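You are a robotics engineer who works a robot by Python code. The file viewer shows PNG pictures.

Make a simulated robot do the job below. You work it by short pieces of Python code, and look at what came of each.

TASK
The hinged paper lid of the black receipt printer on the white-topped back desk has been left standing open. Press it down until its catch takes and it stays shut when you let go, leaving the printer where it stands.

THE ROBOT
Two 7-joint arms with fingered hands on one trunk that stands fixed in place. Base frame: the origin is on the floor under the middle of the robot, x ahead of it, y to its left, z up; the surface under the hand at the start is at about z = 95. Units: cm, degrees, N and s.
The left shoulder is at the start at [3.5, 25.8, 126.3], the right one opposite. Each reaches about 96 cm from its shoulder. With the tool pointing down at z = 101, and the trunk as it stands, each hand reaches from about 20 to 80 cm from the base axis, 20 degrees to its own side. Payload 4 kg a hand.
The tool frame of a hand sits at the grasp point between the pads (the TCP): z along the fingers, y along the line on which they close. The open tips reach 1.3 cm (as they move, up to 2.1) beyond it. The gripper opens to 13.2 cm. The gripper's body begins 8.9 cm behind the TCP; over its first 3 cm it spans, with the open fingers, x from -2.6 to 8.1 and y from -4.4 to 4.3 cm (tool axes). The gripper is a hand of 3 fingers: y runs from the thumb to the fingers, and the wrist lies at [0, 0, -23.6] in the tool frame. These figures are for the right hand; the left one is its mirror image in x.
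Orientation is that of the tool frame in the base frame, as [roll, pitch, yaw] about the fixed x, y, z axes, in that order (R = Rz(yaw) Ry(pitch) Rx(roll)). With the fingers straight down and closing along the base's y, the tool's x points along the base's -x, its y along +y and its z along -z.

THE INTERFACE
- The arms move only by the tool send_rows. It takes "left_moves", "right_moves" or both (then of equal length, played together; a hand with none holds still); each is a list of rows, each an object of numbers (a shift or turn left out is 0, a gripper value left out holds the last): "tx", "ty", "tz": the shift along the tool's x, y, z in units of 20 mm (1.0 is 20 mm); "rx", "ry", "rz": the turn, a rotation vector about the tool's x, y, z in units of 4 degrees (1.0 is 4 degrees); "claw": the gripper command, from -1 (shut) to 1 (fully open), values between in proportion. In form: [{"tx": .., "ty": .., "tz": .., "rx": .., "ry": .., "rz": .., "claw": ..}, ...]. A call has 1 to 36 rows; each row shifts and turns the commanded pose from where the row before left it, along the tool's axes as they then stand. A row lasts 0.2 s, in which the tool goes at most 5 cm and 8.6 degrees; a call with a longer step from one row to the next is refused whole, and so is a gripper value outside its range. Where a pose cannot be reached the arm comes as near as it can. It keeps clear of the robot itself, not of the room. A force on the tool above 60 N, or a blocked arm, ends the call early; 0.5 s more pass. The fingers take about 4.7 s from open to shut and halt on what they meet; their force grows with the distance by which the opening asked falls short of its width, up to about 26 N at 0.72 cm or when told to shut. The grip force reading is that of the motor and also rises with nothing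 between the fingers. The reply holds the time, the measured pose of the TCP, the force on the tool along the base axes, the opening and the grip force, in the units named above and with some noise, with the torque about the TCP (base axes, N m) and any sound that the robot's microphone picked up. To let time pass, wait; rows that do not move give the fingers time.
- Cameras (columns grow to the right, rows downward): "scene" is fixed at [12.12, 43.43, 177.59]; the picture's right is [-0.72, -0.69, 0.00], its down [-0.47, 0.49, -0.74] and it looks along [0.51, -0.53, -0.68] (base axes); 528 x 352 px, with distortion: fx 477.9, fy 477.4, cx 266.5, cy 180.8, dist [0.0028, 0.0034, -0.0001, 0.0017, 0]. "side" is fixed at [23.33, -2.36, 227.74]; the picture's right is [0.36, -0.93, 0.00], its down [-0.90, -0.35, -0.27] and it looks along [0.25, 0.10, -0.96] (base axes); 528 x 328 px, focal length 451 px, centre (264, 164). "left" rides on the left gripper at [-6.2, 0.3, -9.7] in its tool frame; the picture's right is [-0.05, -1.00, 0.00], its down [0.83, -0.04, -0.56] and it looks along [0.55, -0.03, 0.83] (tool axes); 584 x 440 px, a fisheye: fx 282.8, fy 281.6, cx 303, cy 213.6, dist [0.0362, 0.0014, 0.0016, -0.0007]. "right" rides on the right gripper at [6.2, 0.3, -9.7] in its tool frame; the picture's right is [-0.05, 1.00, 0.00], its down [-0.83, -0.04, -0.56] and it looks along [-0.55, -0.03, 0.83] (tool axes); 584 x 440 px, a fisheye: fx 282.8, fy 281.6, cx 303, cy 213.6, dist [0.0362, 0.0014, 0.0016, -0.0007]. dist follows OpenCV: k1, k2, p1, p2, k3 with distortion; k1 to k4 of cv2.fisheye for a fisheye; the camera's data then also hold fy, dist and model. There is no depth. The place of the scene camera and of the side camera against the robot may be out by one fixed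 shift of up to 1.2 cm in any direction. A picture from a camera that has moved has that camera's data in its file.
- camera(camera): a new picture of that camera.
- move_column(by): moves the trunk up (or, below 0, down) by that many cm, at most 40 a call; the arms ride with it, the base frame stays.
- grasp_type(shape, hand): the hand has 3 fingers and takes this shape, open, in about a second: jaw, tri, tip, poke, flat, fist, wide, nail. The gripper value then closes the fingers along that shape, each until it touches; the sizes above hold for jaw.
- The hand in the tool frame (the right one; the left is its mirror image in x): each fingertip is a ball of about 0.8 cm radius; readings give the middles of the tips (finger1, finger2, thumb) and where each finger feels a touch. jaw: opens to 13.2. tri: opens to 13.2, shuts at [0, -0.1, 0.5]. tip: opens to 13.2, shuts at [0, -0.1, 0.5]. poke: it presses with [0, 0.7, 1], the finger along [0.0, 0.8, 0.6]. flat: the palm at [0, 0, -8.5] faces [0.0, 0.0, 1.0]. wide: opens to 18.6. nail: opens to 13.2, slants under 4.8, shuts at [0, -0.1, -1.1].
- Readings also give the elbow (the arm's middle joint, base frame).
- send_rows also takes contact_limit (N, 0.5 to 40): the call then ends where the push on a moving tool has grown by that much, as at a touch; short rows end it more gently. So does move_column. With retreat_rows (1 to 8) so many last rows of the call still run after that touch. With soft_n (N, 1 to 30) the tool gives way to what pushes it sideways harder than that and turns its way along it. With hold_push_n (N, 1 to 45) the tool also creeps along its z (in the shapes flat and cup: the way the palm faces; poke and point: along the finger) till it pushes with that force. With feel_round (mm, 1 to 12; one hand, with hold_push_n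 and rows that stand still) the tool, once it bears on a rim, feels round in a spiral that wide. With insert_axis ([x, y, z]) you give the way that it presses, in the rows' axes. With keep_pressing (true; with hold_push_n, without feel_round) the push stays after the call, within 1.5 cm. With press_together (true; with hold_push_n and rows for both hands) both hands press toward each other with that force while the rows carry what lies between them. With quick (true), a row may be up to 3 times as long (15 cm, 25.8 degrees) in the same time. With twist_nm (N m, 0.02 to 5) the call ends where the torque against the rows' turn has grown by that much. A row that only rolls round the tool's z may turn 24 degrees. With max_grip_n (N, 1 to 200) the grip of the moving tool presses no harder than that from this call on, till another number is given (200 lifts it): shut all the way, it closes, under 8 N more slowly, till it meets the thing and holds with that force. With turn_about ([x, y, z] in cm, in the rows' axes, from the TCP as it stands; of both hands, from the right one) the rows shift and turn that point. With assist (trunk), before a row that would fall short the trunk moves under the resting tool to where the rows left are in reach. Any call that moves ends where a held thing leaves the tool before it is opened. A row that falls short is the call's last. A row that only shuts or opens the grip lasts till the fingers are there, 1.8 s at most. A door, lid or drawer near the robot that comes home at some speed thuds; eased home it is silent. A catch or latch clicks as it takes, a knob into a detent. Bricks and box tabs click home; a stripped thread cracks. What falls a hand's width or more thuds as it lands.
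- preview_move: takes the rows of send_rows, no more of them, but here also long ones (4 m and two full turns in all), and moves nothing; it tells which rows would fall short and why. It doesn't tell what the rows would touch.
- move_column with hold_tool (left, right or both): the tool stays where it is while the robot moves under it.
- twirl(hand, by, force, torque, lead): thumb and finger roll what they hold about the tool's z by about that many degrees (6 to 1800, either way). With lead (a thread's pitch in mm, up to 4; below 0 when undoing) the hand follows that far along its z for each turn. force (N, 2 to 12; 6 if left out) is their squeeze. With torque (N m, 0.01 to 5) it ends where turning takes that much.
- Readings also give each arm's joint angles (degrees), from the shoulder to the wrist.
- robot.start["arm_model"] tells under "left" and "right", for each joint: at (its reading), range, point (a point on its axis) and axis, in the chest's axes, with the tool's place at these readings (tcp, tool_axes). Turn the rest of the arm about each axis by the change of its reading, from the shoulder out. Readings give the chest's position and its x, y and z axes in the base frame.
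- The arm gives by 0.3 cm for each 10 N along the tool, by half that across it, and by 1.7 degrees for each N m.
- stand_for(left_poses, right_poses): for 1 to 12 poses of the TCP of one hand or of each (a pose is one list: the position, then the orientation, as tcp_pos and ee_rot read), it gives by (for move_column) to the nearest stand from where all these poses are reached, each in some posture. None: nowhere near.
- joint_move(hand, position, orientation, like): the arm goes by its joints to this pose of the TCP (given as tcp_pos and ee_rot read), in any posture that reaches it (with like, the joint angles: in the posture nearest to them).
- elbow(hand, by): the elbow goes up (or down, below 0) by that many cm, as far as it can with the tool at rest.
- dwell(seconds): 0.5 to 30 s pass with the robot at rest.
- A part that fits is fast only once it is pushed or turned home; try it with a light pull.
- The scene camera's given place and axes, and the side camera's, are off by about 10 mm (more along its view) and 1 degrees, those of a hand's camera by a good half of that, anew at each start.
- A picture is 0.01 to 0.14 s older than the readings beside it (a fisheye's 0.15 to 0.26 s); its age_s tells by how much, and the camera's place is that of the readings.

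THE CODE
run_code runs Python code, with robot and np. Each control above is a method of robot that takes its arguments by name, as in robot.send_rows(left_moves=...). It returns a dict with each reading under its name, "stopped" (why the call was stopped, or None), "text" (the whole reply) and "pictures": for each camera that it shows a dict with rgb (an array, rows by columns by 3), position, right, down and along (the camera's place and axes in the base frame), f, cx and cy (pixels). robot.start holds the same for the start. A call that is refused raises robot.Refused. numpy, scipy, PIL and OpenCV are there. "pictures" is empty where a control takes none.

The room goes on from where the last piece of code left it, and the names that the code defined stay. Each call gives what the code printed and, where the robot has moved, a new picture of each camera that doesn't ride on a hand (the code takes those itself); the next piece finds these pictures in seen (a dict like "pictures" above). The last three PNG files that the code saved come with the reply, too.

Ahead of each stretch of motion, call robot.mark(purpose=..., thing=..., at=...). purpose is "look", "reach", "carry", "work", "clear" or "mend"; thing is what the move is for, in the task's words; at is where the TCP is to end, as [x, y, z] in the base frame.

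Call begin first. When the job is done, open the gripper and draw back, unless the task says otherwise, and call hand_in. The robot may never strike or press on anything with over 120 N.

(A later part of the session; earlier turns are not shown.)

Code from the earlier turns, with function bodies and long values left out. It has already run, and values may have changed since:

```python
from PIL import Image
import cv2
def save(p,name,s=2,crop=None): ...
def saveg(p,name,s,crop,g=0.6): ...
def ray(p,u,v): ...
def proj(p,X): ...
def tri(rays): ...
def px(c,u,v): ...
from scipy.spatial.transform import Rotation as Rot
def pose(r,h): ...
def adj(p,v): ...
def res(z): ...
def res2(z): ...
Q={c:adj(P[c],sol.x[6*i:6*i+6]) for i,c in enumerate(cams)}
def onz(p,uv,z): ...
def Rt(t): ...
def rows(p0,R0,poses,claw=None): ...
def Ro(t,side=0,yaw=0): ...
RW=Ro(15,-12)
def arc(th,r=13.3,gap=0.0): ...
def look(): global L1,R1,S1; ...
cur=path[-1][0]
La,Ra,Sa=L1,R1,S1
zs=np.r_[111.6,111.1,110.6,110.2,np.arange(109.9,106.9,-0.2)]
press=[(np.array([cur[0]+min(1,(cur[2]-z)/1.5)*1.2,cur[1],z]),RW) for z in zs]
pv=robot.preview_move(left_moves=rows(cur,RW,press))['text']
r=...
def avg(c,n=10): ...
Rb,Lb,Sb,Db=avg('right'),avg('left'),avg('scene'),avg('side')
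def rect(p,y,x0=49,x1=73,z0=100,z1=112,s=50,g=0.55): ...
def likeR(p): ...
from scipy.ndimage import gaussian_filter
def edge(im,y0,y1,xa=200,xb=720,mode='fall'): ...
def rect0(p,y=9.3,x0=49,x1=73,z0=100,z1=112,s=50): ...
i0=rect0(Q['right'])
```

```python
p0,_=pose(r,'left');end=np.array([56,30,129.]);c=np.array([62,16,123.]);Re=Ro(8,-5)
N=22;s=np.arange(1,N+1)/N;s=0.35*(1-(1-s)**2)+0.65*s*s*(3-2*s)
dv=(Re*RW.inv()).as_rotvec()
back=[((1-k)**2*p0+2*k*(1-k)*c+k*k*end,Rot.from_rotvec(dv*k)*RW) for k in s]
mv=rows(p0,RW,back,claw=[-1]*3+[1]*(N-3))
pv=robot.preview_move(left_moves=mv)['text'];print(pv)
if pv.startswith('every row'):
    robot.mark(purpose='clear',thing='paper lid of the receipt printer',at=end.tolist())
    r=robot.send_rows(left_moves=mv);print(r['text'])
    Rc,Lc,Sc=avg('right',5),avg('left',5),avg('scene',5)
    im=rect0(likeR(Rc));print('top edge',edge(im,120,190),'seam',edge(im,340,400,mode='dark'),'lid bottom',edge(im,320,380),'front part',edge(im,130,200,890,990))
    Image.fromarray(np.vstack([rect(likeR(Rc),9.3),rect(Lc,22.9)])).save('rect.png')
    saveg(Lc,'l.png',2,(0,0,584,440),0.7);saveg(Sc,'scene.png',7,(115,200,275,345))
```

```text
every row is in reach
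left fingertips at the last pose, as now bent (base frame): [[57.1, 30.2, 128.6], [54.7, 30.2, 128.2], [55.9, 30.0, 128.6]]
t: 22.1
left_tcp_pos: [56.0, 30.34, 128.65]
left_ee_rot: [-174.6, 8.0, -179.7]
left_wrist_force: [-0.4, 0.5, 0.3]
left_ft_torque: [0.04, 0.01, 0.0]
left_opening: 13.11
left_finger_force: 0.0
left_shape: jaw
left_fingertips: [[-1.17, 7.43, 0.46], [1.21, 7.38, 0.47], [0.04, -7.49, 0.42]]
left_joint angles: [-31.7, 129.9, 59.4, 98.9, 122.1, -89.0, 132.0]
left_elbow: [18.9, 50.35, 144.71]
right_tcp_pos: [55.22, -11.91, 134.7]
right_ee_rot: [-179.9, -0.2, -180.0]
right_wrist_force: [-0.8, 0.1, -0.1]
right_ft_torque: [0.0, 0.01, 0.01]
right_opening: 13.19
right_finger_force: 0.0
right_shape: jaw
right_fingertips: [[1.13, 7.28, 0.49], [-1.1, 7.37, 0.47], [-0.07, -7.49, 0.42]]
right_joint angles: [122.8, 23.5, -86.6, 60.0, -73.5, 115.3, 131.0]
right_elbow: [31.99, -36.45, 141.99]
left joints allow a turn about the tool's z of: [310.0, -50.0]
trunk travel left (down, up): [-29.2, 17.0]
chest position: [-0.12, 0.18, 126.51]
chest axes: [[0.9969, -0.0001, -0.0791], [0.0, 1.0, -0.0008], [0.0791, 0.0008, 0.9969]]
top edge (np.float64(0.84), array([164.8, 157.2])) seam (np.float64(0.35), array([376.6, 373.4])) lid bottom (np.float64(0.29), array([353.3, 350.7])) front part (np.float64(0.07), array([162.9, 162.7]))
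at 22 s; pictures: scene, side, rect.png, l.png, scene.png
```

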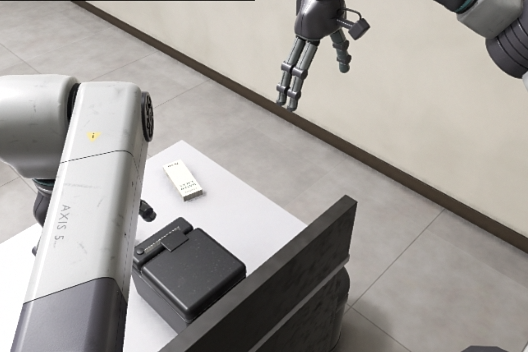

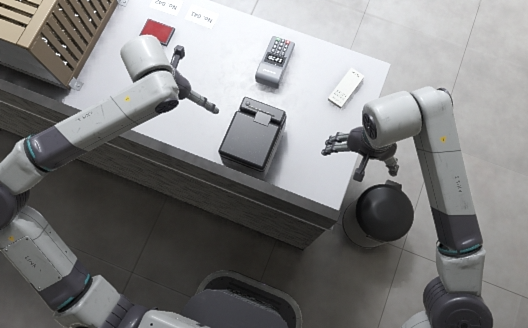

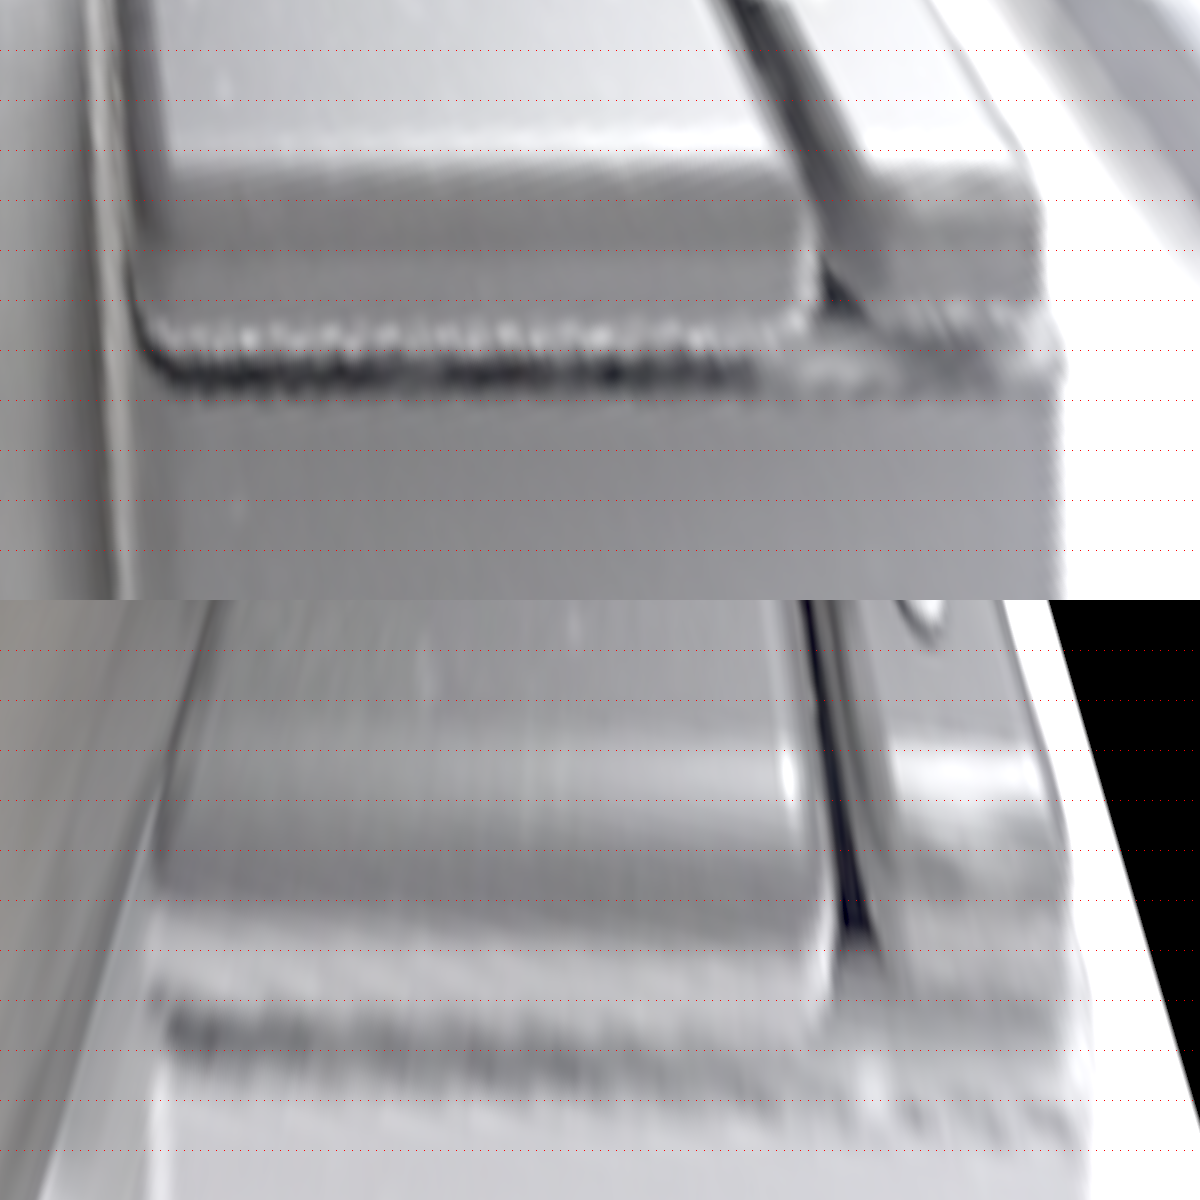

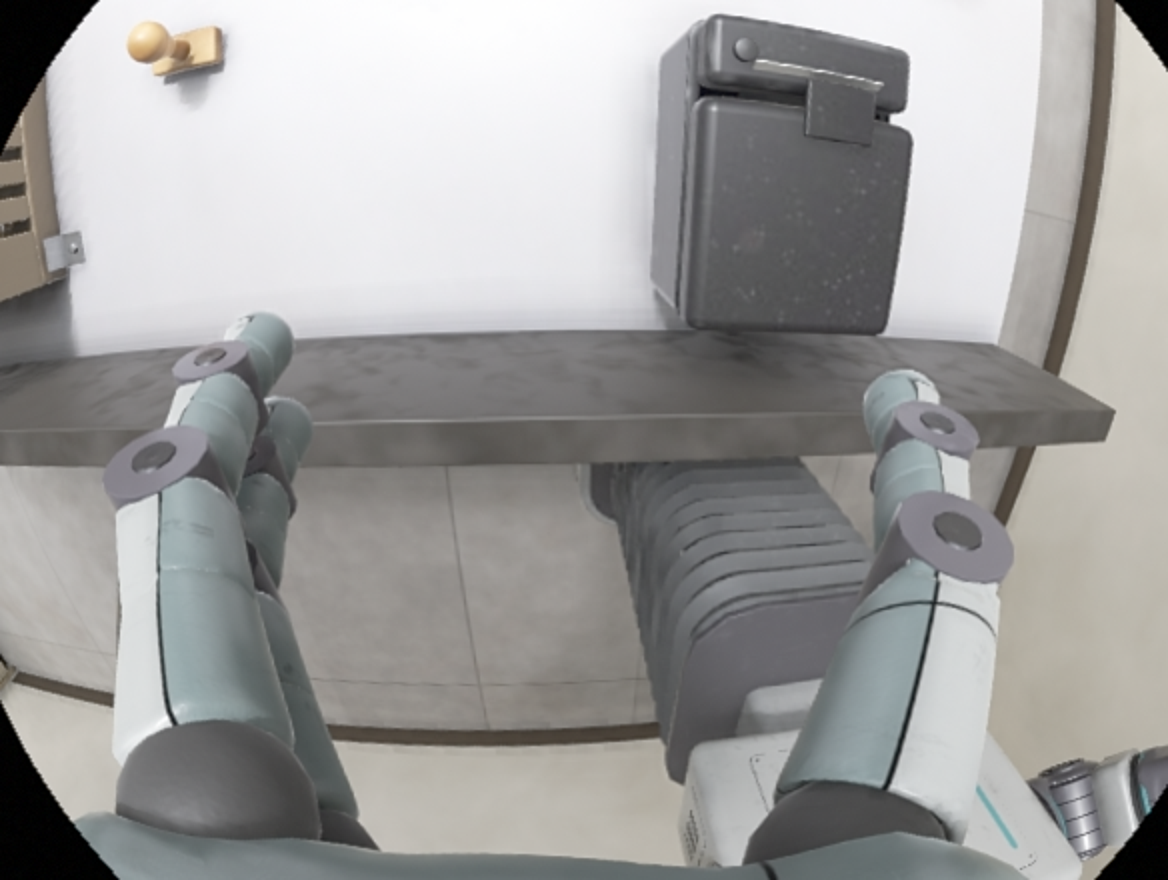

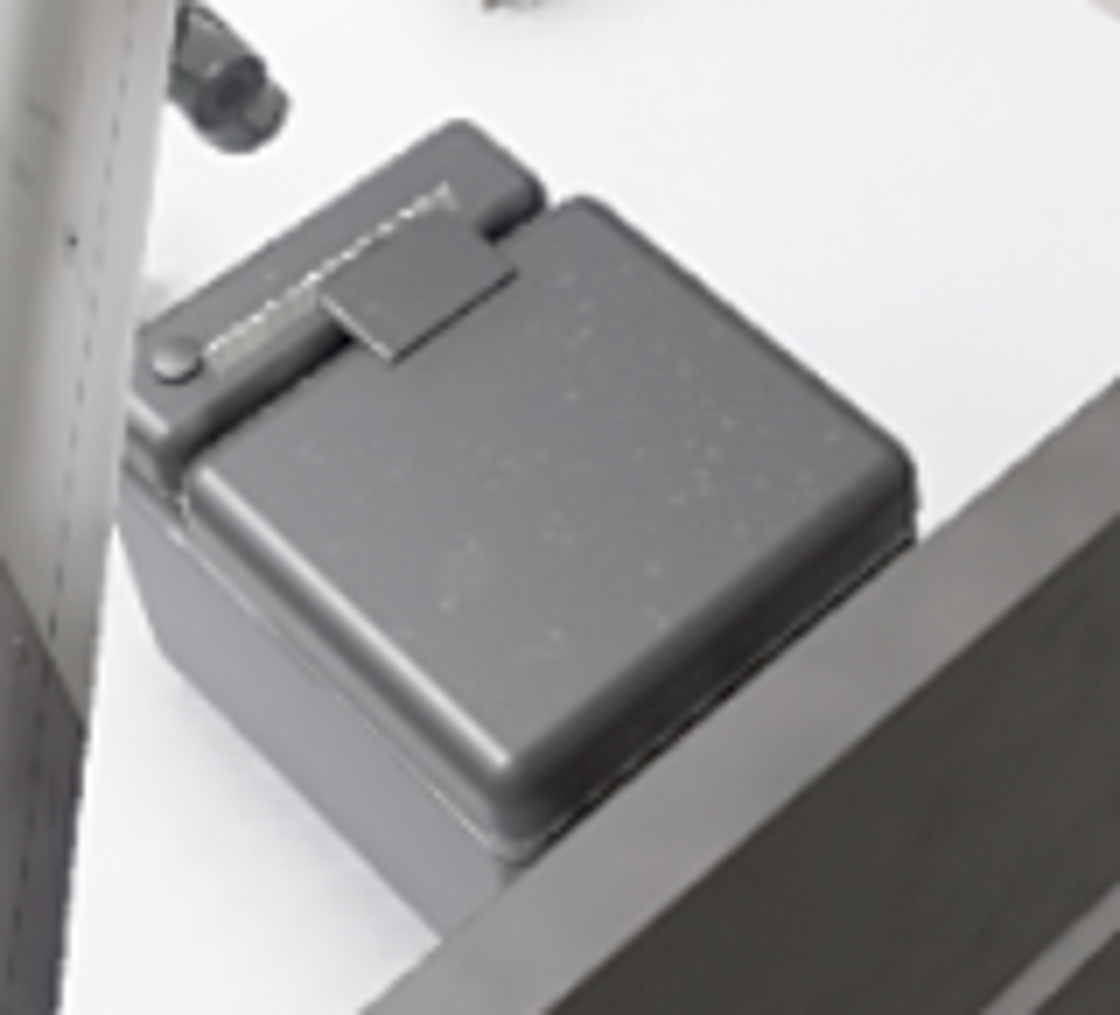

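Request:
hand_in()

```text
Handed in.
```

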